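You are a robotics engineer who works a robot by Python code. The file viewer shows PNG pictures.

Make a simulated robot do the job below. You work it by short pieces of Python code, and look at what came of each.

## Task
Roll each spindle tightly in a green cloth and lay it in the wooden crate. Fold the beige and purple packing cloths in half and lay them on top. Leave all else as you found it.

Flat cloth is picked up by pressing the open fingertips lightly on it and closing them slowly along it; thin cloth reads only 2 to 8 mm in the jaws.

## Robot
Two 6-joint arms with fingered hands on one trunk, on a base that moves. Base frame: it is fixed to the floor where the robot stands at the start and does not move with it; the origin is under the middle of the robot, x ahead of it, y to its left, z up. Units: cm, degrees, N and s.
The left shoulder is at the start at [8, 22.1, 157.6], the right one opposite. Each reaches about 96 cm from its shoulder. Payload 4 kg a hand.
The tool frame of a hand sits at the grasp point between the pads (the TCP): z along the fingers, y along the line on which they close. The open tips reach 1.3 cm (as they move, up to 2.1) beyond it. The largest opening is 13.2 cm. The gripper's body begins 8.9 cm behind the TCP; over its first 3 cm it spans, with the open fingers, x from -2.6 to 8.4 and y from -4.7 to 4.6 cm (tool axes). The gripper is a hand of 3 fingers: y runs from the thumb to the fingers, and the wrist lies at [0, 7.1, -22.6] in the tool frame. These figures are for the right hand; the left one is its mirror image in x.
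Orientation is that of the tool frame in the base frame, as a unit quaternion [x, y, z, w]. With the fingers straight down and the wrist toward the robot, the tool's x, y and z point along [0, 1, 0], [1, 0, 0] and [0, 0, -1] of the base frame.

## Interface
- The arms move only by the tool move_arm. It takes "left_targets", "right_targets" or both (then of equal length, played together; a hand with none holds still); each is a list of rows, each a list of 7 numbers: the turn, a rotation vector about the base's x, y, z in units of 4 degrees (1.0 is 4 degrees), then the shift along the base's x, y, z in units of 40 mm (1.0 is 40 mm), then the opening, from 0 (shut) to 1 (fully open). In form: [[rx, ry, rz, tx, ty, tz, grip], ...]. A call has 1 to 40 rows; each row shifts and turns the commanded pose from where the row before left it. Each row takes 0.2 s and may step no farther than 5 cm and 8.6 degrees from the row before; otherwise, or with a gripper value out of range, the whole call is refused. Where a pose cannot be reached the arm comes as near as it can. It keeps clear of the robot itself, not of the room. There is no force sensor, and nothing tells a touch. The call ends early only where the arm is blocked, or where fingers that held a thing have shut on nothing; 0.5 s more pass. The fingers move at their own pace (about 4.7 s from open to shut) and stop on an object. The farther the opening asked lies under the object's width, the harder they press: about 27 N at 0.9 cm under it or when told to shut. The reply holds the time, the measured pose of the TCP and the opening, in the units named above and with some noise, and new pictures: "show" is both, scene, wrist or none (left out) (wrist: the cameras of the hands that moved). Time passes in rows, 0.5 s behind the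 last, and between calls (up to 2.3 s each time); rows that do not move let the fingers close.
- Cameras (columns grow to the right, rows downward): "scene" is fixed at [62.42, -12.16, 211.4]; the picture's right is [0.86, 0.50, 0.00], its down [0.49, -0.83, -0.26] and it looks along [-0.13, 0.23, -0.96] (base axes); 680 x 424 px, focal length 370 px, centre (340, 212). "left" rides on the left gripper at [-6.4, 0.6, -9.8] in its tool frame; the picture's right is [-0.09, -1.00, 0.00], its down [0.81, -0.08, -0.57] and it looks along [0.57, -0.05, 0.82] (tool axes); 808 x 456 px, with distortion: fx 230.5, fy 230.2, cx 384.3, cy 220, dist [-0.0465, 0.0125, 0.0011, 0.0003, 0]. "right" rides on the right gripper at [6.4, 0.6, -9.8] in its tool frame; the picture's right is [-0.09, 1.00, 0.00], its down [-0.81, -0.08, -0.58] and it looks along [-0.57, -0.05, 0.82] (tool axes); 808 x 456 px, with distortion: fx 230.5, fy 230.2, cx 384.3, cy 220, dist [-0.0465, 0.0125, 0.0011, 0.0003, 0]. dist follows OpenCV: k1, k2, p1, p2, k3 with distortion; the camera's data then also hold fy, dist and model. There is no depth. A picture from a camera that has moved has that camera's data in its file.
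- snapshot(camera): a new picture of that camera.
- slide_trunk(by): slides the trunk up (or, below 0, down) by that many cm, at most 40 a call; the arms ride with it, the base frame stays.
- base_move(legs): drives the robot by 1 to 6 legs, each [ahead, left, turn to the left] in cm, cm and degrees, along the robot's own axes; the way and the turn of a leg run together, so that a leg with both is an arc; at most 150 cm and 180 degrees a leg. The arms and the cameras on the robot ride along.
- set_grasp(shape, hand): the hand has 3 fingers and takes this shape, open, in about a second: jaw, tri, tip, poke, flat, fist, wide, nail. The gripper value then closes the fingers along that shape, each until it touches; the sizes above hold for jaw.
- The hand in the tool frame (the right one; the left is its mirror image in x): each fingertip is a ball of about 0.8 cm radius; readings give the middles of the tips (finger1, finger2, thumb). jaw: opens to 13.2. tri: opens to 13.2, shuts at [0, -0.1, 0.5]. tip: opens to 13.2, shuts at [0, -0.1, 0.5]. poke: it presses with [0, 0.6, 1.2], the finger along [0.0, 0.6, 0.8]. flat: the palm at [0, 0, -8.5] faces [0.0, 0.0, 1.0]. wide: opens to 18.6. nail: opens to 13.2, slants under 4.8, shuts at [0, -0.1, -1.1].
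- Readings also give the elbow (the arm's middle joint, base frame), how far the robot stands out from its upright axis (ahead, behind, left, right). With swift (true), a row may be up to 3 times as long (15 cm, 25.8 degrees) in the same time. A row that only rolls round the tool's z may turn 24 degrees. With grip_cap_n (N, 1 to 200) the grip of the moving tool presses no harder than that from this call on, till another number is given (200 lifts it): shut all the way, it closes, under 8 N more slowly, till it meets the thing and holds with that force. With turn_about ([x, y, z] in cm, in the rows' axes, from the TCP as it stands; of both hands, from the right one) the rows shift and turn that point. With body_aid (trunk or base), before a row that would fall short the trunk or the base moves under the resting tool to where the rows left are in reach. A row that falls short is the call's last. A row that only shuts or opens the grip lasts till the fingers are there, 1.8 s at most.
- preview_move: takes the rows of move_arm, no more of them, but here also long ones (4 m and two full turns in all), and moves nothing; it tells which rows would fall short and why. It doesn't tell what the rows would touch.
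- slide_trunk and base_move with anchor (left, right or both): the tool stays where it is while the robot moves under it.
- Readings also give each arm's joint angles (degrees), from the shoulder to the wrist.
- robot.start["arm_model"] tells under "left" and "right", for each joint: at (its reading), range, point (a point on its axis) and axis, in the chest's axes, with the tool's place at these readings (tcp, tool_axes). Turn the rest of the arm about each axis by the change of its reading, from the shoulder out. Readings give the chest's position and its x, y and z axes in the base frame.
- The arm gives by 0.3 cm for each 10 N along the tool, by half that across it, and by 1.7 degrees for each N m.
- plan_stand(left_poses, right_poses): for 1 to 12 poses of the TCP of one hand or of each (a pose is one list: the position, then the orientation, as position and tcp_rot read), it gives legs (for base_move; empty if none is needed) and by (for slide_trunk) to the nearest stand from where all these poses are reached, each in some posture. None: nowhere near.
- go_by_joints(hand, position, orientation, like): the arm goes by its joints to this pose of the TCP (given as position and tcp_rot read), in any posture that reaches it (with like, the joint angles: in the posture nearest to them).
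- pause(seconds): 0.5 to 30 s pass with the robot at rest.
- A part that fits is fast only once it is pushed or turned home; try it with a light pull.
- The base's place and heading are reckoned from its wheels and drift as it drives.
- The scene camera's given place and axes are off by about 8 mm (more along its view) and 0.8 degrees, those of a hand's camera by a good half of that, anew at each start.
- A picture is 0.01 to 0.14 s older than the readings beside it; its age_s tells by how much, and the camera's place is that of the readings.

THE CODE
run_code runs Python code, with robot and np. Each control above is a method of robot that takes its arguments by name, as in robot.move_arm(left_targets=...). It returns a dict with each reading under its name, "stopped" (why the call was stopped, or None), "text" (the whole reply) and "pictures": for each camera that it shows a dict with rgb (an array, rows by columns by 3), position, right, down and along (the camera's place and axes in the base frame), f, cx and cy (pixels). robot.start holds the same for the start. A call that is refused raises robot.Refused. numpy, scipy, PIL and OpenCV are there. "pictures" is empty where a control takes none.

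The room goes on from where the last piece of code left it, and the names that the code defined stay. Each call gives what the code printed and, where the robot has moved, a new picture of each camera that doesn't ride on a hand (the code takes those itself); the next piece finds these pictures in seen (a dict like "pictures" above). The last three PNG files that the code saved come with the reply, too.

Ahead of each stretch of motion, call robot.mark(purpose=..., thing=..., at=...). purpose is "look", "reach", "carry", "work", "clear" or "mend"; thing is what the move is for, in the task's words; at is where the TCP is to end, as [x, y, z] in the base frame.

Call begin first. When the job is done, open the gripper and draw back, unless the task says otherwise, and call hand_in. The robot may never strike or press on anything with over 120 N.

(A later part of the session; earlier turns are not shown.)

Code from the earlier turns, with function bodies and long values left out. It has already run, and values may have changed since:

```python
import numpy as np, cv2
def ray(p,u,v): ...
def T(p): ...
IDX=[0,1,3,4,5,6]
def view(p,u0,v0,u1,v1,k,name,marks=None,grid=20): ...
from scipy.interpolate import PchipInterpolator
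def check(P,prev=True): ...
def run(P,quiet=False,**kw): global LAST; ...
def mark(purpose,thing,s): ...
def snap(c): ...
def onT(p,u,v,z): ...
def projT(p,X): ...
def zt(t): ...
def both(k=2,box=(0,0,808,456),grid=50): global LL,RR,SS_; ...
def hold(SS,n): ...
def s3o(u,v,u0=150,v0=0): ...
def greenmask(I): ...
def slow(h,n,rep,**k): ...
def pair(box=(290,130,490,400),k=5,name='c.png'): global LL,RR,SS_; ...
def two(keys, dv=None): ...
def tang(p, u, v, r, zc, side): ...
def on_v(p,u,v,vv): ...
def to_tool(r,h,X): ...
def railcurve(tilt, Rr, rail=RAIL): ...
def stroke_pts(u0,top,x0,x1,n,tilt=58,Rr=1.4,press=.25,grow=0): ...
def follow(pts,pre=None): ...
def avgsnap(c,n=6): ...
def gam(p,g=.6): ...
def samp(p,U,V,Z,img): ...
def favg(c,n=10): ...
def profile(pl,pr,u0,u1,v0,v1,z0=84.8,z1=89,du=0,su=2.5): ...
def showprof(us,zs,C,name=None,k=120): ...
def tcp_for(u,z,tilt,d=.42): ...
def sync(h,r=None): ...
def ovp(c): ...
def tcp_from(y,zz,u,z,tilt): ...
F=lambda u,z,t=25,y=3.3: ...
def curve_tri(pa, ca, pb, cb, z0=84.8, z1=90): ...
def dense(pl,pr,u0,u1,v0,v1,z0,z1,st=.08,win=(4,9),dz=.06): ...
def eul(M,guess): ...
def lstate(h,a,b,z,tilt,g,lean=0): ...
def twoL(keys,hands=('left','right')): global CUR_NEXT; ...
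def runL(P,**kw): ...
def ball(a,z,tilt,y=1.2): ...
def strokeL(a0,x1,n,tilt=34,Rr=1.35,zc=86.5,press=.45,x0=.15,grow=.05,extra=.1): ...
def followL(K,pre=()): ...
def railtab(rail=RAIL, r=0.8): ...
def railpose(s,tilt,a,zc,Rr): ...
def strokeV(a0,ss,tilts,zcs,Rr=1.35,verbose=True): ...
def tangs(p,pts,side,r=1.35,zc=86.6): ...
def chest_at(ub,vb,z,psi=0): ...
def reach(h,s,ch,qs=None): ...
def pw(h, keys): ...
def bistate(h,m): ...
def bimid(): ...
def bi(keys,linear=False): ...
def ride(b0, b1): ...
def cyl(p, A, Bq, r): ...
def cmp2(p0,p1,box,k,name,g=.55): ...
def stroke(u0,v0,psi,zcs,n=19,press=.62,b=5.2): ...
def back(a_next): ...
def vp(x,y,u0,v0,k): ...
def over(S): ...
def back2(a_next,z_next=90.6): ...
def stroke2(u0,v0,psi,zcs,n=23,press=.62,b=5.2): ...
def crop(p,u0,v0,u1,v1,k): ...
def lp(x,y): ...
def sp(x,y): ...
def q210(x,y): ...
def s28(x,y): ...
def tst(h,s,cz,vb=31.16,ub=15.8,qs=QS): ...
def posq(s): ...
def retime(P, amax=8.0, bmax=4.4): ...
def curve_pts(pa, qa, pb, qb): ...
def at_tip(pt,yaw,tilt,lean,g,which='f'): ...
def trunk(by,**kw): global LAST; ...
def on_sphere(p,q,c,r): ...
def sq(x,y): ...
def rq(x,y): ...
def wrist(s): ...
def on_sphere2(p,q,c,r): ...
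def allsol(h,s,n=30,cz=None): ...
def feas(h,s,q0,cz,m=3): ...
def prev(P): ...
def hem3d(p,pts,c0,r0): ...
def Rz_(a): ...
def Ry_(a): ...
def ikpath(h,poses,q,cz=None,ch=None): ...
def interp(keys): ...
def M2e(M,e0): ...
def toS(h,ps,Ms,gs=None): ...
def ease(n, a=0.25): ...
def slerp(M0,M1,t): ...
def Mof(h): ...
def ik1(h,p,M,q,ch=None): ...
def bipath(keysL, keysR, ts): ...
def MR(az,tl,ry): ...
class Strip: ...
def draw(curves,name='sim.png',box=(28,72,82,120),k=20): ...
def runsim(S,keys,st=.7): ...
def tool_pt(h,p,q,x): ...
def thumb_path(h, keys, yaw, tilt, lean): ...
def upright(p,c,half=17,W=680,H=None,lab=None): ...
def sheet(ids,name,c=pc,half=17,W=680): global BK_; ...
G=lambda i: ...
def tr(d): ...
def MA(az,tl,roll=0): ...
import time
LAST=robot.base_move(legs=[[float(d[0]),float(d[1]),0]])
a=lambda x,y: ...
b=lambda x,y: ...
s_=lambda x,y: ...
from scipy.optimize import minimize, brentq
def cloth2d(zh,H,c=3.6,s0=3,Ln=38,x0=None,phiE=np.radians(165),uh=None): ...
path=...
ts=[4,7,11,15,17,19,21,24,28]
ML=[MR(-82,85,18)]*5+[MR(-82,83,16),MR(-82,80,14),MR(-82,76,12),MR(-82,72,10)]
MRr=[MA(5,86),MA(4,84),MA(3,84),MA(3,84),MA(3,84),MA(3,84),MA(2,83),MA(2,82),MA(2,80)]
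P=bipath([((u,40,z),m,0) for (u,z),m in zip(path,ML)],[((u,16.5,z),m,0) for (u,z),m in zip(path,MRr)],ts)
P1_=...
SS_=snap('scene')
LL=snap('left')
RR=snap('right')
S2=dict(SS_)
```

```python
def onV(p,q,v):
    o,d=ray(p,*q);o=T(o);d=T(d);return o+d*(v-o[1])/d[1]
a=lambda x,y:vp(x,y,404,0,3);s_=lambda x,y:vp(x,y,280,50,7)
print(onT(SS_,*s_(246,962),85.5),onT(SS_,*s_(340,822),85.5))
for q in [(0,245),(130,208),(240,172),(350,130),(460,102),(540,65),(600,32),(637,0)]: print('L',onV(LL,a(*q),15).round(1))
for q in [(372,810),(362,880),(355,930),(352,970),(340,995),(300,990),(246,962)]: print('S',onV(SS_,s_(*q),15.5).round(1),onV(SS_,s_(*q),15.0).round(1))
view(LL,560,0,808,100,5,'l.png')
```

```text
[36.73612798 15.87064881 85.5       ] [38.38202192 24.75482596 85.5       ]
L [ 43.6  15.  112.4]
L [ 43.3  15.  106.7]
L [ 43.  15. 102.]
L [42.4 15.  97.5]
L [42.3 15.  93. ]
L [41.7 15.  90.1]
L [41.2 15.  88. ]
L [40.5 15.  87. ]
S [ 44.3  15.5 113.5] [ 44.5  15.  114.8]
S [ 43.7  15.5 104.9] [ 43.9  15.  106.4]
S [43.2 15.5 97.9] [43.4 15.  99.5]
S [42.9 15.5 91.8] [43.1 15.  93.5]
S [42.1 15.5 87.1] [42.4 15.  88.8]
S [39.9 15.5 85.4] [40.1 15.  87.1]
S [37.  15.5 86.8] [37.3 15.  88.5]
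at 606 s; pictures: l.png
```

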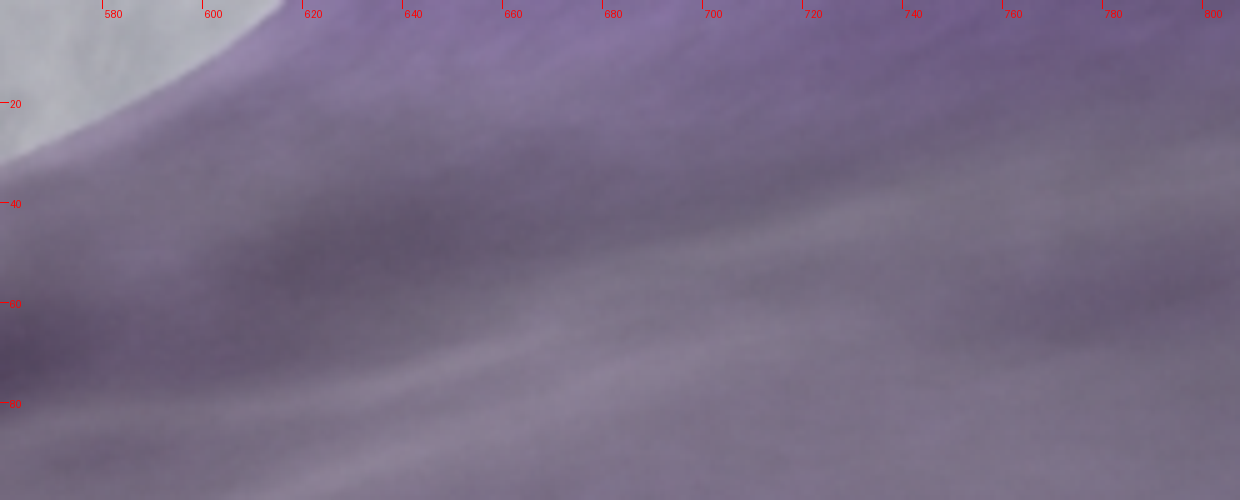

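```python
def sim2d(state,keys,cs,mus,dt=2.5e-4,log=None,ang=np.radians(-10)):
    # state X (B,N+1,2); keys: array (B,K,3) of t,u,z for the hand
    X,V=state;X=X.copy();V=V.copy();Bn=len(cs);Bk=(981*np.array(cs)**3)[:,None];mu=np.array(mus)[:,None]
    keys=np.array(keys,float)
    if keys.ndim==2: keys=np.repeat(keys[None],Bn,0)
    tt=np.arange(0,keys[0,-1,0],dt);Hh=np.stack([PchipInterpolator(k[:,0],k[:,1:])(tt) for k in keys],1)
    e0=np.array([np.cos(ang),np.sin(ang)]);out=[]
    for i,t in enumerate(tt):
        X[:,0]=Hh[i]-e0;X[:,1]=Hh[i];V[:,:2]=0
        d=X[:,1:]-X[:,:-1];l=np.sqrt((d*d).sum(-1));e=d/l[...,None];n=np.stack([-e[...,1],e[...,0]],-1)
        th=np.arctan2((e[:,1:]*n[:,:-1]).sum(-1),(e[:,1:]*e[:,:-1]).sum(-1));Mo=np.zeros((Bn,X.shape[1]));Mo[:,1:-1]=Bk*th
        dv=V[:,1:]-V[:,:-1]
        f=e*(5e6*(l-1)+150*(dv*e).sum(-1))[...,None]-n*((Mo[:,1:]-Mo[:,:-1])/l-30*(dv*n).sum(-1))[...,None]
        F=np.zeros_like(X);F[:,:-1]+=f;F[:,1:]-=f;F[...,1]-=981;F-=1.5*V
        q=np.stack([np.minimum(X[...,0]-34.6,0),np.maximum(X[...,1]-84.1,0)],-1);r=np.sqrt((q*q).sum(-1))+1e-9;nn=q/r[...,None]
        vn=(V*nn).sum(-1);Fn=np.maximum((1.2-r)*3e5-100*vn,0)*(r<1.2)
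        V+=dt*(F+nn*Fn[...,None]);tn=np.stack([nn[...,1],-nn[...,0]],-1);vt=(V*tn).sum(-1)
        V-=tn*np.clip(vt,-mu*Fn*dt,mu*Fn*dt)[...,None];X+=dt*V
        if log and i%int(log/dt)==0: out.append(X.copy())
    return (X,V),out
def init2d(Ls,u,z):
    N=39;X=np.zeros((len(Ls),N,2))
    for b in range(len(Ls)):
        ph=np.r_[-10,-35,-65,-80,np.full(N-5,-90)];X[b,1:]=np.cumsum(np.c_[np.cos(np.radians(ph)),np.sin(np.radians(ph))],0);X[b]+=np.array([u,z])-X[b,1]
    return X,np.zeros_like(X)
cs=[1.8,1.8,1.8,2.3,2.3,2.3,2.8,2.8,2.8];mus=[.2,.35,.6]*3
t0=time.time()
keys=[(0,29.5,125),(1,29.5,125),(1.8,30,120.7),(2.4,33.5,119.1),(3.2,38.5,118.6),(4.2,42.6,117.6),(5,42.6,117.6)]
s1,lg=sim2d(init2d(cs,29.5,125),keys,cs,mus,log=1)
print(time.time()-t0)
for b in range(9):
    X=s1[0][b];print(cs[b],mus[b],'hang',lg[1][b,-1].round(1),'end',X[-1].round(1),[round(float(np.interp(z,X[::-1,1][5:],X[::-1,0][5:])),1) for z in (112,102,93,88,87)])
```

```text
2.468595266342163
1.8 0.2 hang [30.4 87.9] end [32.6 82.6] [42.2, 40.8, 38.7, 36.5, 35.8]
1.8 0.35 hang [30.4 87.9] end [32.7 82.5] [42.2, 40.7, 38.5, 36.3, 35.6]
1.8 0.6 hang [30.4 87.9] end [32.8 82.3] [42.1, 40.5, 38.2, 36.0, 35.4]
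2.3 0.2 hang [30.6 87.9] end [32.4 82.8] [42.4, 40.8, 38.6, 36.4, 35.7]
2.3 0.35 hang [30.6 87.9] end [32.5 82.6] [42.3, 40.7, 38.5, 36.2, 35.5]
2.3 0.6 hang [30.6 87.9] end [32.6 82.4] [42.3, 40.6, 38.3, 36.0, 35.3]
2.8 0.2 hang [30.8 88. ] end [32.3 83. ] [42.6, 41.1, 38.8, 36.4, 35.7]
2.8 0.35 hang [30.8 88. ] end [32.3 82.8] [42.5, 40.9, 38.6, 36.2, 35.5]
2.8 0.6 hang [30.8 88. ] end [32.4 82.6] [42.5, 40.7, 38.3, 35.9, 35.3]
at 606 s; pictures: none, as the robot has not moved
```

```python
cs=[1.8,1.8,2.3,2.3,2.8,2.8]*3;mus=[.25,.5]*9;dz=np.repeat([0.8,1.6,2.6],6)
def K(keys): 
    k=np.repeat(np.array(keys,float)[None],len(cs),0);k[:,:,2]+=dz[:,None];return k
keys=[(0,29.5,124.5),(1,29.5,124.5),(1.8,30,120.2),(2.4,33.5,118.6),(3.2,38.5,118.1),(4.2,42.6,117.1),(5,42.6,117.1)]
s1,lg=sim2d(init2d(cs,29.5,125.5),K(keys),cs,mus,log=1)
for b in range(len(cs)):
    X=s1[0][b];print(cs[b],mus[b],'D',(124.5-lg[1][b,-1,1]+dz[b]*0).round(1),'end',X[-1].round(1),[round(float(np.interp(z,X[::-1,1][5:],X[::-1,0][5:])),1) for z in (112,102,93,88,87)])
```

```text
1.8 0.25 D 36.3 end [32.7 83.1] [42.2, 40.9, 38.8, 36.6, 35.9]
1.8 0.5 D 36.3 end [32.7 82.8] [42.1, 40.6, 38.4, 36.2, 35.6]
2.3 0.25 D 36.3 end [32.5 83.3] [42.4, 41.1, 39.0, 36.6, 35.8]
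2.3 0.5 D 36.3 end [32.5 83. ] [42.3, 40.8, 38.5, 36.2, 35.5]
2.8 0.25 D 36.2 end [32.6 83.5] [42.7, 41.4, 39.3, 36.8, 36.1]
2.8 0.5 D 36.2 end [32.5 83.2] [42.6, 41.0, 38.7, 36.3, 35.6]
1.8 0.25 D 35.5 end [33.  84.4] [42.3, 41.1, 39.4, 37.3, 36.9]
1.8 0.5 D 35.5 end [32.8 83.8] [42.1, 40.7, 38.7, 36.6, 36.3]
2.3 0.25 D 35.5 end [33.7 84.9] [42.6, 41.7, 40.4, 38.6, 38.1]
2.3 0.5 D 35.5 end [32.8 83.9] [42.3, 40.9, 38.8, 36.6, 36.3]
2.8 0.25 D 35.4 end [33.9 85.1] [42.9, 42.1, 40.7, 38.7, 38.3]
2.8 0.5 D 35.4 end [32.9 84.1] [42.6, 41.2, 39.1, 36.7, 36.4]
1.8 0.25 D 33.3 end [39.  85.3] [42.9, 43.0, 43.1, 42.9, 42.9]
1.8 0.5 D 33.3 end [37.5 85.3] [42.8, 42.6, 42.3, 41.5, 41.4]
2.3 0.25 D 34.3 end [38.6 85.3] [43.1, 43.2, 43.2, 42.7, 42.6]
2.3 0.5 D 34.3 end [36.8 85.3] [42.9, 42.6, 42.0, 40.9, 40.8]
2.8 0.25 D 34.1 end [38.1 85.3] [43.3, 43.3, 43.2, 42.2, 42.2]
2.8 0.5 D 34.1 end [36.4 85.3] [43.1, 42.8, 42.0, 40.4, 40.4]
at 606 s; pictures: none, as the robot has not moved
```

```python
cs=[1.8,2.3,2.8]*6;mus=list(np.repeat([.3,.45,.7],3))*2;dz=np.repeat([2.9,2.3],9)
keys=[(0,29.5,124.5),(.5,29.5,124.5),(1.3,30,120.2),(1.9,33.5,118.6),(2.7,38.5,118.1),(3.7,43.1,117.1),(4.5,43.1,117.1)]
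keys0=[(0,43.1,125),(.3,43.1,125),(.31,43.1,125)]
s1,lg=sim2d(init2d(cs,29.5,126.5),K([(0,29.5,124),(.5,29.5,124),(2,38.5,120),(3,43.1,117.1),(3.8,43.1,117.1)]),cs,mus)
print('start',s1[0][:,-1,0].round(1))
def ovh(X):
    o=[]
    for x in X:
        k=np.where(x[:,0]<33.7)[0];k=k[k>20]
        o.append(len(k)-1+(33.7-x[k[0],0])/max(x[k[0]-1,0]-x[k[0],0],1e-3) if len(k) else 33.7-x[-1,0])
    return np.round(o,1)
for nm,keys in [('A',[(0,43.1,117.1),(1.6,31,116.5),(2.2,31.5,114.5),(3,38,113),(3.8,42.5,110.5),(4.4,46,107.5),(5.4,52,102),(6,52,102)]),
                ('B',[(0,43.1,117.1),(1.4,33,116),(2,32.5,113),(2.8,38,111),(3.6,44,107.5),(4.8,52,101),(5.4,52,101)]),
                ('C',[(0,43.1,117.1),(1.4,32,116.5),(2,31,114),(2.8,37,111.5),(3.6,43,108),(4.8,52,101),(5.4,52,101)])]:
    s2_,lg=sim2d(s1,K(keys),cs,mus,log=.2);print(nm,'t2',ovh(lg[10]),'\n   end',ovh(s2_[0]))
```

```text
start [39.7 39.8 40.  39.7 39.8 40.  39.7 39.8 40.  38.7 38.9 39.1 38.7 38.9 39.1 38.7 38.9 39.1]
A t2 [2186.3 1544.   887.    57.9   42.    37.1   71.9   46.5   42.8   89.8 1526.1 1372.9  154.8   40.7  323.4  209.2   40.3 2997.6] 
   end [ 7.9  8.   7.8  7.9  1.4  0.   0.2 -2.3 -0.5  8.5  8.6  8.5  0.2 -2.2  0.2 -3.  -2.5  1.1]
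B t2 [ -1.  545.   49.2  56.2  -6.1  -6.3  55.5  -6.1  -6.3  -3.2  28.3 244.1  -5.   -5.2  -5.4  -5.   -5.2  -5.4] 
   end [-1.   8.9  8.9 -5.8 -6.1 -6.3 -5.8 -6.1 -6.3 -3.2  9.7  9.7 -5.  -5.2 -5.4 -5.  -5.2 -5.4]
C t2 [ 109.4 1488.4 1316.6 2847.9 2844.7   95.   421.3 1180.   114.   650.1  168.2 1151.9 2902.5  141.4   -5.4   48.1  141.4   -5.4] 
   end [ 9.6  9.5  8.9  2.  -2.7  0.7  1.3 -3.1 -3.1 -0.8  9.9  9.9 -5.  -5.2 -5.4 -5.  -5.2 -5.4]
at 606 s; pictures: none, as the robot has not moved
```

```python
def ovh(X):
    o=[]
    for x in X:
        if x[-1,0]>33.7: o.append(33.7-x[-1,0]);continue
        t=np.linspace(0,len(x)-1,800);p=np.c_[np.interp(t,np.arange(len(x)),x[:,0]),np.interp(t,np.arange(len(x)),x[:,1])]
        o.append(len(x)-1-t[np.argmin(np.hypot(p[:,0]-33.7,p[:,1]-85.3))])
    return np.round(o,1)
cs=[2.0,2.6]*9;mus=list(np.repeat([.12,.3,.6],2))*3;dz=np.repeat([2.1,1.1,0.1],6)
s0_,_=sim2d(init2d(cs,28,124),K([(0,28,123),(1,28,123),(2,28,118),(2.5,28,118)]),cs,mus)
print('D',(118-s0_[0][:,-1,1]).round(1))
k=[(0,28,118),(.5,30,120.2),(1.1,33.5,118.6),(1.9,38.5,118.1),(2.9,43.1,117.1),(3.8,43.1,117.1)]
print('old',ovh(sim2d(s0_,K(k),cs,mus)[0][0]))
cand={'a':[(0,28,118),(.6,30.5,116.3),(1.4,37,115.6),(2,41,114),(2.6,43.5,111.5),(3.2,46.5,108),(4.4,53,102),(5,53,102)],
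'b':[(0,28,118),(.6,30.5,116.3),(1.4,37,115.6),(2,42,114),(2.6,45,111.5),(3.2,49,108),(4.4,55.5,102),(5,55.5,102)],
'c':[(0,28,118),(.6,30.5,115.3),(1.4,37,114.5),(2,42,113),(2.6,45.5,110.5),(3.2,50,107),(4.4,56.5,101),(5,56.5,101)],
'd':[(0,28,118),(.6,30.5,115.3),(1.4,37,114.5),(2,43,113),(2.6,47,110.5),(3.2,52,107),(4.4,58,101),(5,58,101)]}
for nm,k in cand.items():
    s2_,lg=sim2d(s0_,K(k),cs,mus,log=.2);print(nm,'t2.6',ovh(lg[13]),'\n   end',ovh(s2_[0]))
```

```text
D [35. 35. 35. 35. 35. 35. 36. 36. 36. 36. 36. 36. 37. 37. 37. 37. 37. 37.]
old [-5.6 -5.5 -4.6 -4.1 -0.2  0.2  1.   1.3  1.5  1.5  1.9  1.8  2.9  2.8  3.   2.9  3.1  3. ]
a t2.6 [6.7 6.6 6.4 6.2 5.1 5.1 7.7 7.6 7.6 7.4 6.2 6.4 8.6 8.6 8.6 8.5 7.2 7.4] 
   end [ 8.   8.3  8.   8.   5.1  5.   9.   9.2  9.2  9.   6.7  7.  10.   9.5 10.  10.1  8.   8.9]
b t2.6 [5.3 5.2 5.1 5.1 4.3 4.2 6.5 6.3 6.2 6.3 5.3 5.2 7.5 7.4 7.3 7.3 6.6 6.2] 
   end [ 1.9 -1.4  5.   5.   4.3  4.2  4.2  1.8  6.6  6.2  5.3  5.2  5.8  5.   7.8  7.3  6.6  6.2]
c t2.6 [6.2 6.2 6.1 6.1 5.4 5.3 7.2 7.2 7.1 7.2 6.5 6.4 8.2 8.2 8.1 8.2 7.7 7.4] 
   end [ 1.7 -1.7  4.9  3.1  5.4  5.3  4.1  1.6  6.   5.   6.5  6.3  5.7  4.2  6.9  6.   7.7  7.3]
d t2.6 [5.1 5.  5.2 5.1 5.3 5.2 6.2 6.1 6.3 6.2 6.4 6.3 7.2 7.1 7.3 7.2 7.4 7.3] 
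   end [-3.3 -4.1  1.5 -0.7  4.6  5.  -0.9 -2.3  3.4  1.8  5.7  5.   3.  -0.8  5.   4.   6.7  6. ]
at 606 s; pictures: none, as the robot has not moved
```

```python
cs=[2.0,2.6]*9;mus=list(np.repeat([.2,.3,.5],2))*3;dz=np.repeat([2.6,1.85,1.1],6)
s0_,_=sim2d(init2d(cs,28,124),K([(0,28,123),(1,28,123),(2,28,119),(2.5,28,119)]),cs,mus)
print('D',(119-s0_[0][:,-1,1]).round(1))
cand={'e':[(0,28,119),(.6,30.5,117.2),(1.4,37,116.5),(2,41.7,115),(2.6,44.5,112.3),(3.2,48,108.8),(4.4,54,103),(5,54,103)],
'f':[(0,28,119),(.6,30.5,117.2),(1.4,37,116.5),(2,42,115),(2.6,45,112.3),(3.2,48.7,108.8),(4.4,55,103),(5,55,103)],
'g':[(0,28,119),(.6,30.5,116.7),(1.4,37,116),(2,42,114.5),(2.6,45.3,111.8),(3.2,49,108.5),(4.4,55,103),(5,55,103)],
'h':[(0,28,119),(.6,30.5,116.7),(1.4,37,116),(2,42.5,114.5),(2.6,46,111.8),(3.2,49.5,108.5),(4.4,55,103),(5,55,103)]}
for nm,k in cand.items():
    s2_,lg=sim2d(s0_,K(k),cs,mus,log=.2);print(nm,'t2.6',ovh(lg[13]),'\n   t3.2',ovh(lg[16]),'\n   end',ovh(s2_[0]))
```

```text
D [34.5 34.4 34.5 34.4 34.5 34.4 35.3 35.2 35.3 35.2 35.3 35.2 36.  36.  36.  36.  36.  36. ]
e t2.6 [3.  2.9 3.  2.9 2.9 2.8 5.  4.6 4.  4.  3.8 3.8 6.  5.8 5.6 5.4 5.  4.9] 
   t3.2 [3.  2.8 2.9 2.8 2.9 2.8 6.  6.  4.  3.9 3.8 3.7 7.  7.  6.6 6.1 4.9 4.9] 
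   end [3.  2.8 2.9 2.8 2.9 2.8 6.  6.  4.  3.9 3.8 3.7 7.  6.3 6.6 6.1 4.9 4.9]
f t2.6 [3.  2.9 3.  2.9 2.9 2.9 4.  4.  3.9 3.9 3.8 3.6 5.5 5.4 5.1 5.1 4.6 4.6] 
   t3.2 [2.9 2.8 2.9 2.8 2.9 2.8 4.  3.9 3.9 3.8 3.8 3.6 6.  6.  5.  5.  4.6 4.6] 
   end [ 2.9 -0.5  2.9  2.8  2.9  2.8  4.   3.9  3.9  3.8  3.8  3.6  5.1  4.   5.   5.   4.6  4.6]
g t2.6 [4.  3.9 3.7 3.6 3.4 3.3 5.2 5.  4.6 4.1 4.1 4.  6.  5.3 5.  5.  5.  5. ] 
   t3.2 [4.  3.9 3.7 3.6 3.4 3.3 5.3 5.  4.8 4.5 4.1 4.  6.5 6.6 5.  5.  5.  4.9] 
   end [ 1.9 -0.5  3.7  3.   3.4  3.3  4.   1.7  4.8  4.2  4.1  4.   5.   4.   5.   5.   5.   4.9]
h t2.6 [3.4 3.1 3.4 3.2 3.4 3.3 4.1 4.  4.1 4.  4.1 4.1 5.  5.  5.  4.9 5.  4.9] 
   t3.2 [3.3 3.1 3.4 3.2 3.4 3.3 4.  4.  4.1 4.  4.1 4.  5.  4.9 5.  4.9 5.  4.9] 
   end [ 3.1 -0.5  3.4  3.   3.4  3.3  4.   4.   4.1  4.   4.1  4.   5.   4.9  5.   4.9  5.   4.9]
at 606 s; pictures: none, as the robot has not moved
```

```python
path=[(40,121.3),(34,123.3),(29,123.0),(28,120.5),(29.8,116.8),(36.5,116),(42,114.5),(45.5,111.8)]
ts=[3,7,11,14,17,22,26,30]
ML=[MR(-82,85,18)]*8
MRr=[MA(3,85),MA(3,87),MA(4,89),MA(4,87),MA(3,84),MA(3,84),MA(3,84),MA(3,84)]
P=bipath([((u,40,z),m,0) for (u,z),m in zip(path,ML)],[((u,16.5,z),m,0) for (u,z),m in zip(path,MRr)],ts)
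ok=check(P,False);pv=prev(P);print(pv);print(P['left'][:,[0,2]].round(1).tolist())
if ok and 'every row' in pv[0]:
    mark('mend','purple packing cloth: lay its lower edge over the table edge',[45.5,16.5,111.8])
    run(P)
    SS_=snap('scene');LL=snap('left');RR=snap('right')
    S2=dict(SS_);S2['rgb']=(255*(SS_['rgb']/255.)**.6).astype(np.uint8)
    view(S2,280,50,400,200,7,'s.png',grid=10,marks=projT(SS_,[[33.7,v,85] for v in range(5,55,5)]))
    view(LL,404,0,808,330,3,'l.png',grid=50)
```

```text
left 30 rows, max turn 0.0, max shift 1.9
left ik err max 0.00 at 12 min [  13.  -16.   84.   49. -102. -105.] max [ 22.   8. 126.  52. -83. -92.] step [1. 2. 4. 0. 2. 2.] end [  13.    8.   84.   49.  -83. -105.]
right 30 rows, max turn 1.2, max shift 1.9
right ik err max 0.00 at 6 min [-44. -44. 113. -33. -66.  18.] max [-17. -17. 143. -12. -53.  48.] step [4. 3. 3. 3. 2. 5.] end [-17. -17. 113. -12. -53.  18.]
['every row is in reach']
[[42.6, 117.1], [42.4, 117.6], [42.0, 118.5], [41.3, 119.9], [40.2, 121.2], [38.8, 122.0], [37.0, 122.7], [35.2, 123.2], [33.6, 123.3], [32.0, 123.3], [30.4, 123.2], [29.3, 123.1], [28.7, 122.7], [28.2, 121.8], [28.0, 120.6], [28.3, 119.2], [29.1, 117.5], [30.0, 116.7], [31.2, 116.5], [32.7, 116.4], [34.3, 116.2], [36.0, 116.1], [37.5, 115.8], [39.2, 115.4], [40.7, 115.0], [42.0, 114.5], [43.2, 113.9], [44.2, 113.1], [44.9, 112.5], [45.3, 112.0], [45.5, 111.8]]
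left cmd [ 45.5   40.   111.8  -31.8   75.85 -80.57   0.  ] off [ 0.02  0.2  -0.02] [ 0.3 -0.   0.2] w 0.66 tips [[-1.17, 0.83, 0.34], [1.16, 0.69, 0.41], [-0.01, -0.64, -0.03]] q [13.0, 7.6, 85.0, 49.1, -83.6, -104.9]
right cmd [ 45.5   16.5  111.8    0.31  83.99   2.98   0.  ] off [-0.01  0.09 -0.08] [ 0.1 -0.   0.1] w 0.94 tips [[1.18, 0.86, 0.37], [-1.17, 0.94, 0.42], [0.07, -0.71, 0.04]] q [-16.9, -17.8, 113.4, -12.6, -53.1, 18.3]
t 613.5 chest [-14.1, 27.49, 158.49] base [-14.31, 27.12, 9.6]
at 614 s; pictures: scene, s.png, l.png
```

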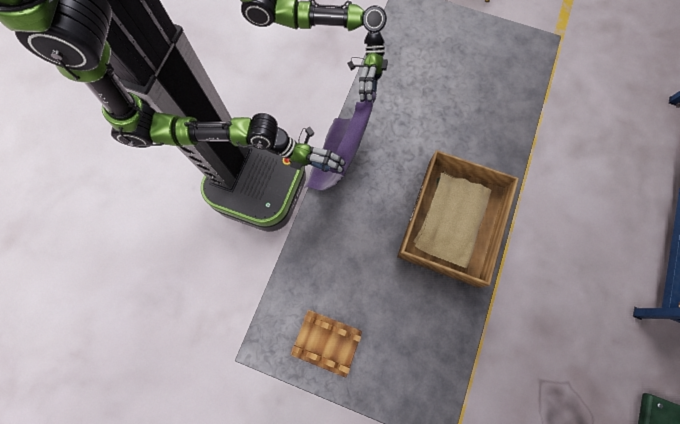

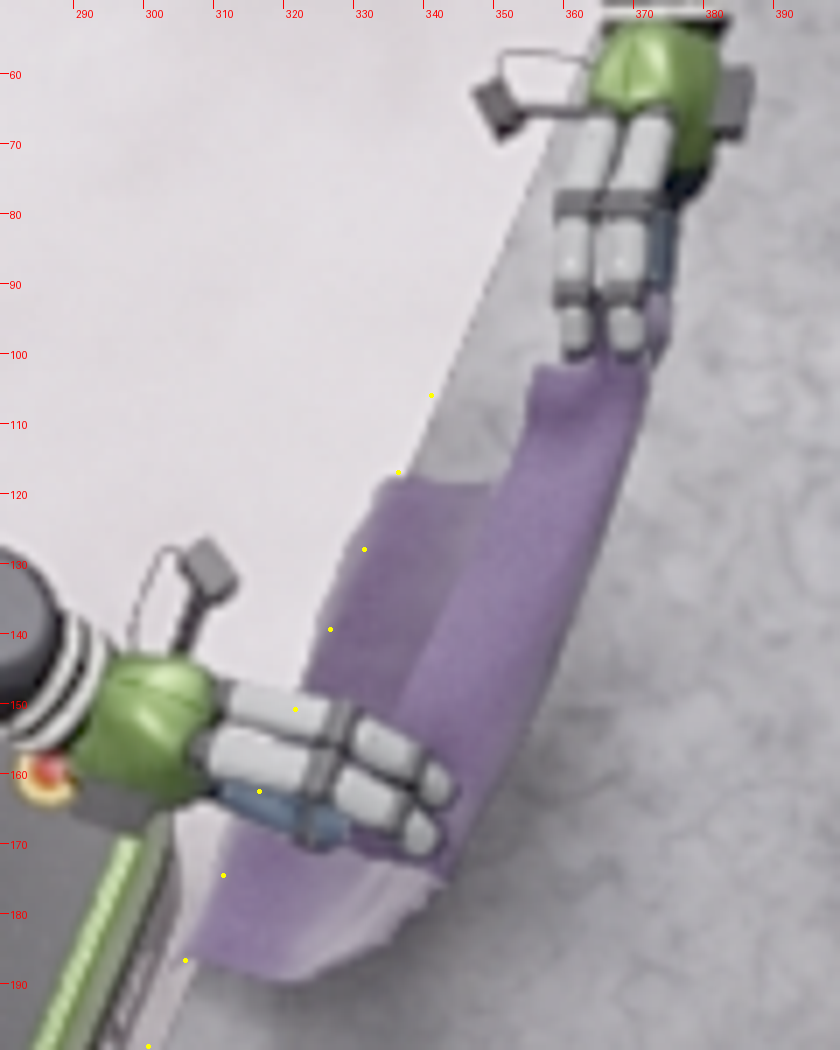

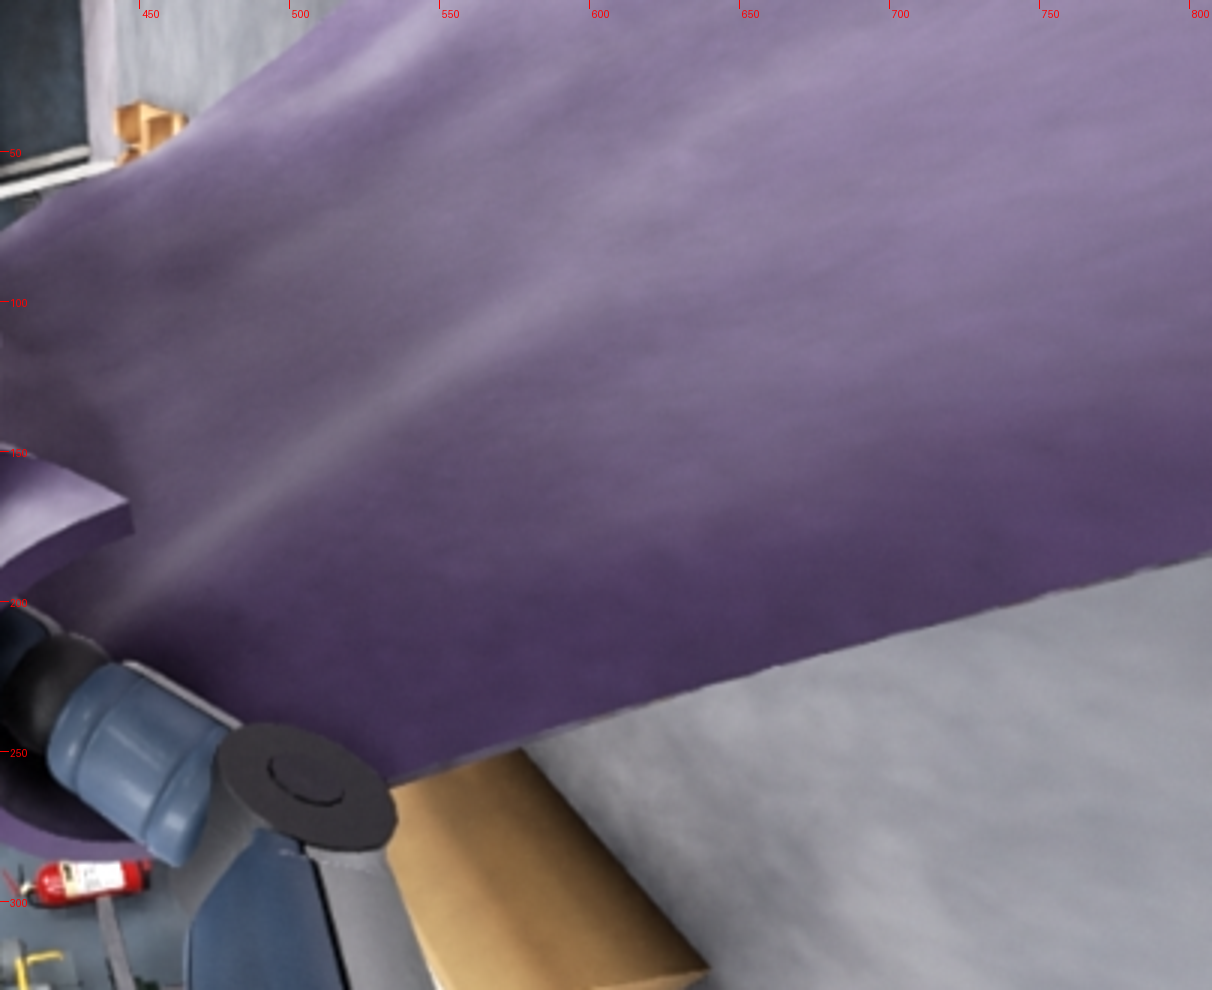

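```python
s_=lambda x,y:vp(x,y,280,50,7);a=lambda x,y:vp(x,y,404,0,3)
SSh=[s_(*q) for q in [(445,882),(420,912),(385,945),(340,965),(290,982),(240,973),(195,957)]]
for q in SSh: print('S',onV(SS_,q,15.3).round(1),onT(SS_,*q,85.5).round(1))
for q in [(0,232),(60,195),(130,168),(200,120),(270,65),(340,2)]: print('L',onV(LL,a(*q),15).round(1))
for q in [(385,478),(430,481),(490,484)]: print('S left',onT(SS_,*s_(*q),85.5).round(1))
R2=dict(RR);R2['rgb']=(255*(RR['rgb']/255.)**.7).astype(np.uint8)
view(R2,0,100,404,456,3,'r.png',grid=50)
SS_=favg('scene',6)
S2=dict(SS_);S2['rgb']=(255*(SS_['rgb']/255.)**.6).astype(np.uint8)
view(S2,295,105,365,200,10,'s.png',grid=10,marks=projT(SS_,[[33.7,v,85] for v in range(5,55,5)]))
```

```text
S [ 47.6  15.3 109. ] [44.7 23.6 85.5]
S [ 46.5  15.3 104.2] [44.1 21.6 85.5]
S [44.8 15.3 98. ] [43.  19.3 85.5]
S [42.4 15.3 92.6] [41.3 17.5 85.5]
S [39.5 15.3 86.8] [39.2 15.7 85.5]
S [36.6 15.3 85.2] [36.7 15.2 85.5]
S [34.1 15.3 85.1] [34.2 15.2 85.5]
L [ 45.9  15.  106.9]
L [ 45.1  15.  104.2]
L [ 44.7  15.  101.3]
L [43.7 15.  98.4]
L [42.4 15.  95.7]
L [41.1 15.  93.2]
S left [33.3 44.1 85.5]
S left [35.6 44.8 85.5]
S left [38.7 45.8 85.5]
at 614 s; pictures: r.png, s.png
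```

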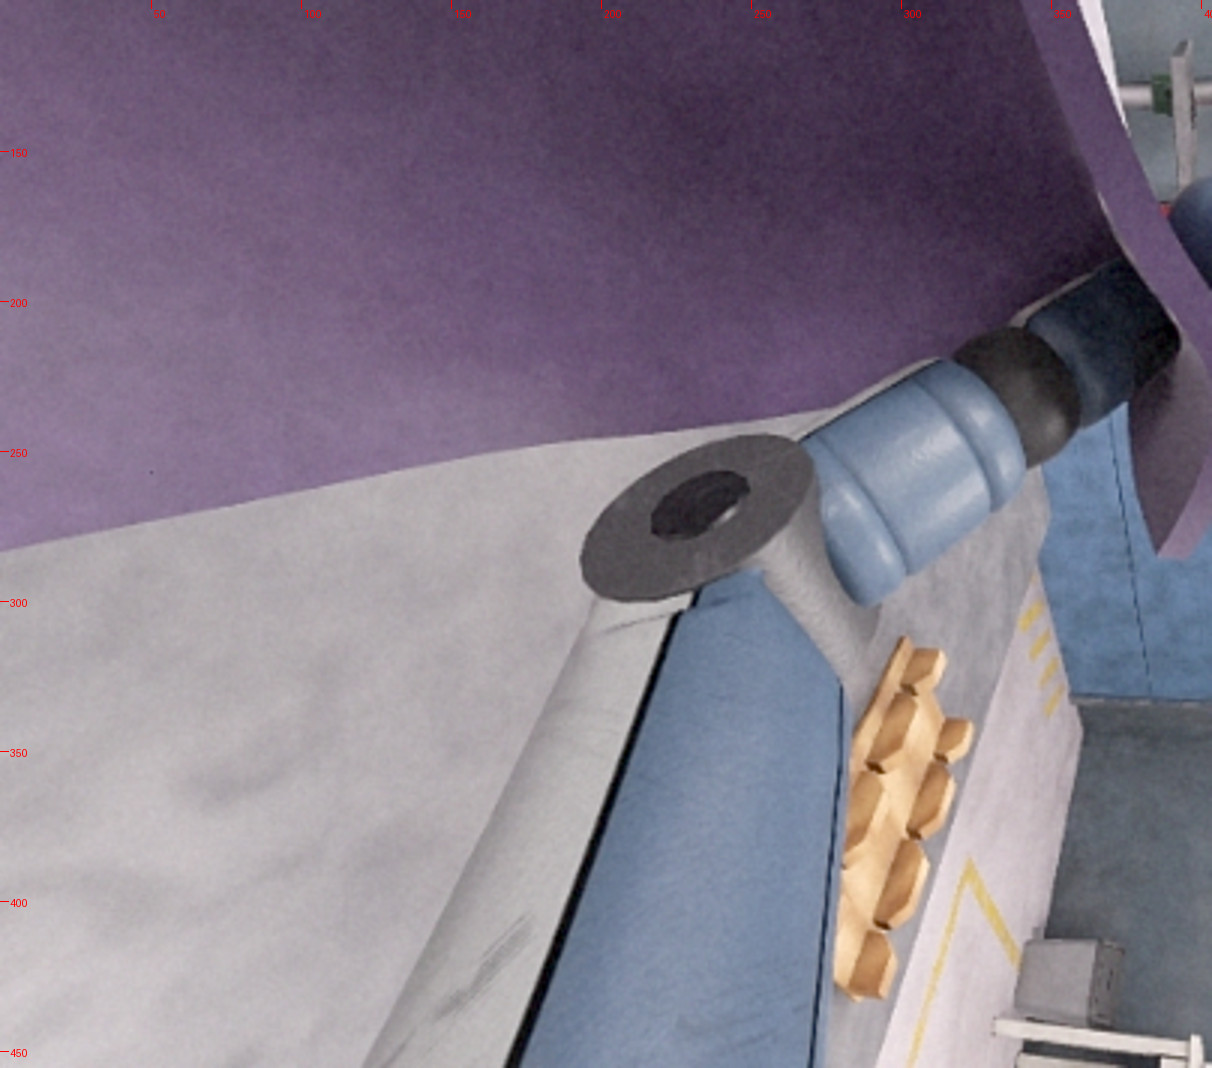

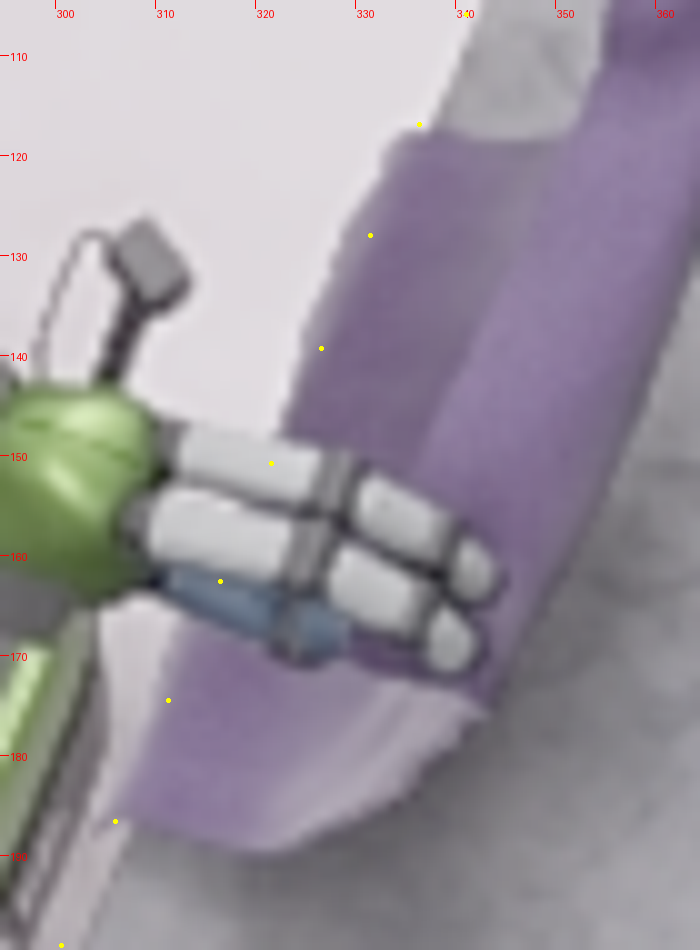

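```python
cs=[1.5,2.0]*9;mus=list(np.repeat([.2,.35,.55],2))*3;dz=np.repeat([1.6,0.85,0.1],6)
s0_,_=sim2d(init2d(cs,28,124),K([(0,28,123),(1,28,123),(2,28,119),(2.5,28,119)]),cs,mus)
print('D',(119-s0_[0][:,-1,1]).round(1))
s3,_=sim2d(s0_,K([(0,28,119),(.6,30.3,116.8),(1.6,37,116),(2.4,42.5,114.5),(3.2,46,111.8),(4,46,111.8)]),cs,mus)
o=ovh(s3[0])
for b in range(18):
    X=s3[0][b];k=np.where(X[:,1]>85.6)[0][::-1];print(cs[b],mus[b],o[b],X[-1].round(1),[round(float(np.interp(z,X[k,1],X[k,0])),1) for z in (107,101.3,95.7,93.2,87)])
for ue in (54,55,56,57,58):
    s4,_=sim2d(s3,K([(0,46,111.8),(.8,49.7+(ue-54)*.3,108.3),(2,ue,103.5),(2.8,ue,103.5)]),cs,mus);print(ue,ovh(s4[0]))
```

```text
D [35.5 35.5 35.5 35.5 35.5 35.5 36.3 36.3 36.3 36.3 36.3 36.3 37.  37.  37.  37.  37.  37. ]
1.5 0.2 4.5 [32.9 80.7] [45.2, 44.1, 42.6, 41.8, 37.9]
2.0 0.2 4.9 [32.6 80.5] [45.3, 44.1, 42.5, 41.6, 37.2]
1.5 0.35 4.4 [32.9 80.8] [45.2, 44.1, 42.7, 41.9, 38.1]
2.0 0.35 4.4 [32.3 81. ] [45.4, 44.3, 42.8, 42.0, 37.9]
1.5 0.55 4.4 [32.9 80.8] [45.2, 44.1, 42.7, 41.9, 38.1]
2.0 0.55 4.4 [32.3 81. ] [45.4, 44.3, 42.9, 42.0, 37.9]
1.5 0.2 5.8 [33.1 79.5] [45.2, 43.9, 42.3, 41.3, 37.2]
2.0 0.2 6.0 [32.8 79.3] [45.2, 43.8, 42.0, 40.9, 36.5]
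1.5 0.35 5.1 [33.1 80. ] [45.3, 44.2, 42.7, 41.8, 38.0]
2.0 0.35 5.1 [32.7 80.1] [45.5, 44.4, 42.9, 42.0, 37.8]
1.5 0.55 5.1 [33.1 80. ] [45.3, 44.2, 42.7, 41.8, 38.0]
2.0 0.55 5.1 [32.7 80.1] [45.5, 44.4, 42.9, 42.0, 37.8]
1.5 0.2 6.8 [33.1 78.5] [45.2, 43.7, 41.9, 40.9, 36.6]
2.0 0.2 6.0 [32.9 79.1] [45.5, 44.3, 42.8, 41.8, 37.4]
1.5 0.35 6.0 [33.1 79.2] [45.4, 44.3, 42.8, 41.9, 37.9]
2.0 0.35 6.0 [32.8 79.3] [45.6, 44.4, 42.9, 42.0, 37.7]
1.5 0.55 6.0 [33.1 79.2] [45.4, 44.3, 42.8, 41.9, 37.9]
2.0 0.55 6.0 [32.8 79.3] [45.6, 44.4, 42.9, 42.0, 37.7]
54 [4.8 5.  4.5 4.5 4.5 4.5 6.  6.  5.3 5.5 5.2 5.1 7.  7.  6.  6.  6.  6. ]
55 [4.8 4.  4.5 4.5 4.5 4.5 5.8 5.  5.2 5.5 5.2 5.1 6.  5.9 6.  6.  6.  6. ]
56 [ 1.  -0.6  4.   4.   4.5  4.4  3.   2.   5.   4.5  5.2  5.1  4.3  4.   6.   5.5  6.   6. ]
57 [-2.2 -2.5  1.4 -0.1  4.   3.1 -0.4 -1.3  3.1  1.9  5.   5.   2.6  0.6  4.   3.4  6.   5.5]
58 [-3.5 -3.7 -1.5 -2.1  1.3 -0.3 -2.4 -3.   0.3 -1.1  2.9  1.6 -1.  -1.8  2.   0.8  3.9  3.2]
at 614 s; pictures: none, as the robot has not moved
```

```python
for ue in (57.5,58.5,59.5,60.5):
    s4,_=sim2d(s3,K([(0,46,111.8),(.8,49.9,108.3),(1.8,54.3,103.5),(3,ue,99),(3.8,ue,99)]),cs,mus);print(ue,ovh(s4[0]))
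q0=np.array(LAST['left_joint angles'],float)
for p in [(57,40,99),(59,40,99),(60,40,99)]:
    for az,tl,ry in [(-82,70,10),(-82,60,10),(-80,55,10),(-82,55,20)]:
        q,e=ik1('left',p,MR(az,tl,ry),q0);print(p,az,tl,ry,q[IDX].round(),round(e,2))
```

```text
57.5 [4.8 5.  4.5 4.5 4.5 4.4 6.  6.  5.2 5.4 5.2 5.1 7.  7.  6.  6.  6.  6. ]
58.5 [4.6 4.  4.5 4.5 4.5 4.4 5.  5.  5.2 5.4 5.2 5.1 5.9 5.5 6.  6.  6.  6. ]
59.5 [2.5 1.7 4.  3.3 4.5 4.4 3.7 3.  4.9 4.1 5.2 5.1 4.7 4.1 5.2 5.  6.  6. ]
60.5 [-0.4 -0.8  2.1  1.4  3.6  3.   2.   0.5  3.1  2.8  4.2  3.9  3.   2.   3.9  3.4  4.8  4.4]
(57, 40, 99) -82 70 10 [   7.   37.   27.   37.  -60. -110.] 0.0
(57, 40, 99) -82 60 10 [  4.  31.  45.  23. -66. -96.] 0.0
(57, 40, 99) -80 55 10 [  2.  28.  51.  17. -68. -89.] 0.0
(57, 40, 99) -82 55 20 [  2.  23.  57.  19. -60. -94.] 0.0
(59, 40, 99) -82 70 10 [   6.   45.   12.   39.  -53. -114.] 0.59
(59, 40, 99) -82 60 10 [  4.  37.  34.  24. -61. -98.] 0.0
(59, 40, 99) -80 55 10 [  2.  33.  43.  17. -65. -90.] 0.0
(59, 40, 99) -82 55 20 [  2.  27.  50.  19. -58. -95.] 0.0
(60, 40, 99) -82 70 10 [   6.   46.   12.   38.  -52. -112.] 1.08
(60, 40, 99) -82 60 10 [   4.   41.   26.   25.  -58. -100.] 0.0
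(60, 40, 99) -80 55 10 [  2.  36.  37.  17. -63. -91.] 0.0
(60, 40, 99) -82 55 20 [  2.  30.  46.  19. -56. -96.] 0.0
at 614 s; pictures: none, as the robot has not moved
```

```python
path=[(49.4,108.3),(53.8,103.5),(58.2,99)]
ML=[MR(-82,78,16),MR(-82,68,14),MR(-82,59,13)];MRr=[MA(3,82),MA(2,79),MA(2,76)]
P=bipath([((u,40,z),m,0) for (u,z),m in zip(path,ML)],[((u,16.5,z),m,0) for (u,z),m in zip(path,MRr)],[4,9,15])
ok=check(P,False);pv=prev(P);print(pv)
def scn(box=(285,95,425,235),k=7,extra=[]):
    global SS_
    SS_=favg('scene',4);S2=dict(SS_);S2['rgb']=(255*(SS_['rgb']/255.)**.6).astype(np.uint8)
    view(S2,*box,k,'s.png',grid=10,marks=projT(SS_,[[33.7,v,85] for v in range(5,55,5)]+extra))
if ok and 'every row' in pv[0]:
    mark('work','purple packing cloth: lay its lower half on the table',[58.2,16.5,99])
    run(P);scn()
```

```text
left 15 rows, max turn 2.6, max shift 1.7
left ik err max 0.00 at 15 min [   3.    8.   43.   23.  -83. -105.] max [ 13.  31.  84.  49. -62. -97.] step [1. 2. 4. 3. 2. 1.] end [  3.  31.  43.  23. -62. -97.]
right 15 rows, max turn 0.8, max shift 1.7
right ik err max 0.00 at 2 min [-17. -17.  72. -12. -53.  14.] max [-11.   6. 113.  -8. -44.  18.] step [1. 2. 4. 1. 1. 1.] end [-11.   6.  72.  -8. -44.  14.]
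['every row is in reach']
left cmd [ 58.2   40.    99.   -74.74  26.04 -58.08   0.  ] off [ 0.08  0.12 -0.03] [ 0.  -0.2  0.1] w 0.66 tips [[-1.17, 0.83, 0.34], [1.16, 0.69, 0.41], [-0.05, -0.6, 0.15]] q [3.6, 29.8, 46.3, 22.4, -63.3, -96.3]
right cmd [58.2  16.5  99.    0.48 75.99  1.94  0.  ] off [ 0.06  0.04 -0.08] [ 0.1 -0.1  0.1] w 0.94 tips [[1.18, 0.86, 0.37], [-1.17, 0.94, 0.42], [0.07, -0.71, 0.04]] q [-11.3, 5.6, 73.5, -8.5, -43.6, 14.4]
t 617.8 chest [-13.91, 27.51, 158.49] base [-14.31, 27.12, 9.6]
at 618 s; pictures: scene, s.png
```

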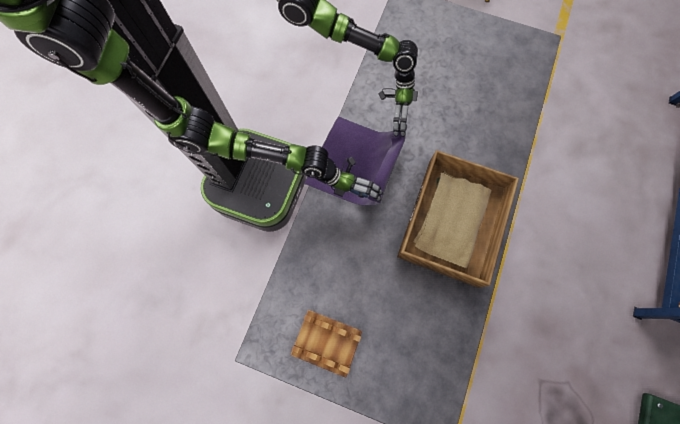

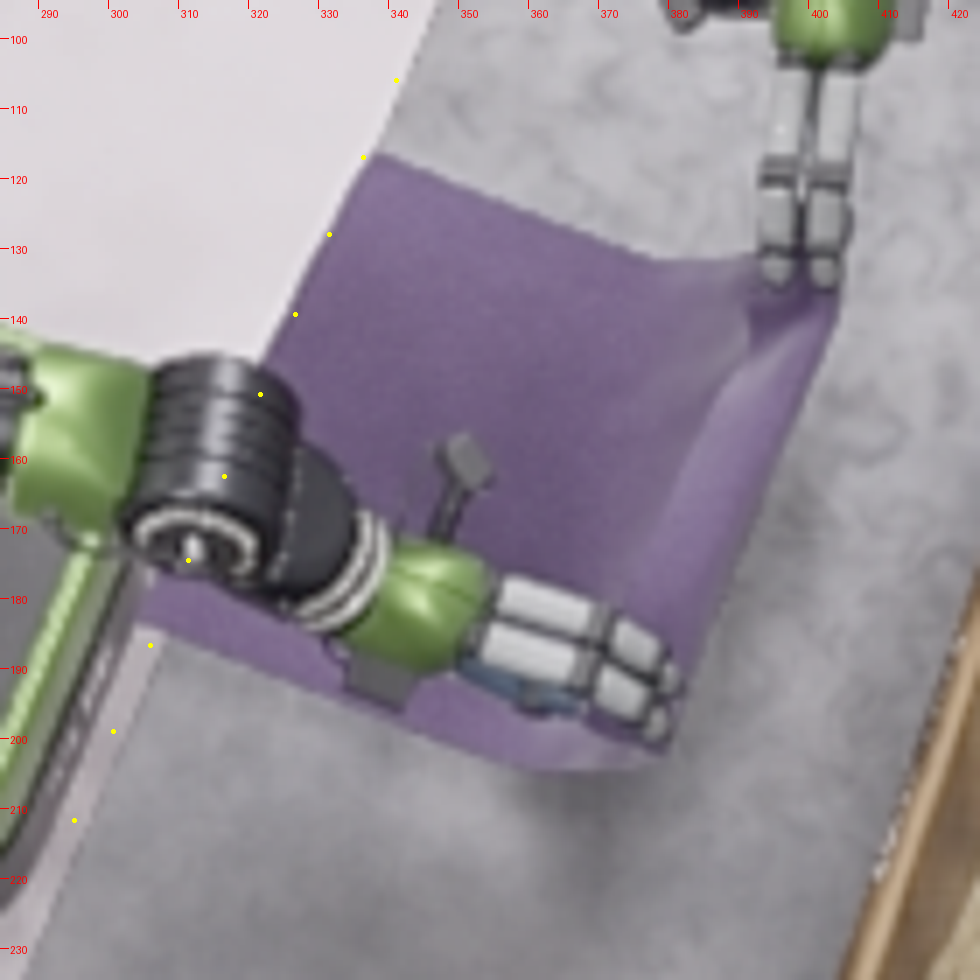

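```python
s_=lambda x,y:vp(x,y,285,95,7)
print('corners',onT(SS_,*s_(130,622),85.4).round(1),onT(SS_,*s_(372,152),85.5).round(1),'edge',[onT(SS_,*s_(*q),85.5).round(1) for q in [(340,205),(300,290),(264,355),(148,585)]])
for q in [(200,645),(330,695),(430,733),(510,764),(560,772),(620,768),(668,752)]: print('R',onT(SS_,*s_(*q),85.5).round(1),onV(SS_,s_(*q),15.2).round(1))
for q in [(450,180),(550,218),(640,254),(680,261),(720,259),(757,254)]: print('L',onT(SS_,*s_(*q),85.5).round(1),onV(SS_,s_(*q),44.6).round(1))
both(2)
```

```text
corners [32.3 15.6 85.4] [34.2 45.2 85.5] edge [array([33.7, 41.6, 85.5]), array([33.6, 36.2, 85.5]), array([33.2, 32. , 85.5]), array([32.4, 17.8, 85.5])]
R [36.2 15.8 85.5] [36.5 15.2 87.4]
R [43.4 15.7 85.5] [43.6 15.2 87.2]
R [48.8 15.6 85.5] [49.  15.2 87. ]
R [53.2 15.6 85.5] [53.3 15.2 86.8]
R [55.7 16.1 85.5] [55.8 15.2 88.6]
R [58.5 17.4 85.5] [58.6 15.2 92.7]
R [60.5 19.1 85.5] [60.5 15.2 97.7]
L [38.7 45.1 85.5] [38.9 44.6 86.5]
L [44.5 45.  85.5] [44.6 44.6 86.2]
L [49.7 44.7 85.5] [49.7 44.6 85.7]
L [51.8 45.1 85.5] [51.9 44.6 86.5]
L [53.8 46.  85.5] [53.9 44.6 88.1]
L [55.5 47.  85.5] [55.7 44.6 89.9]
at 618 s; pictures: r.png, l.png
```

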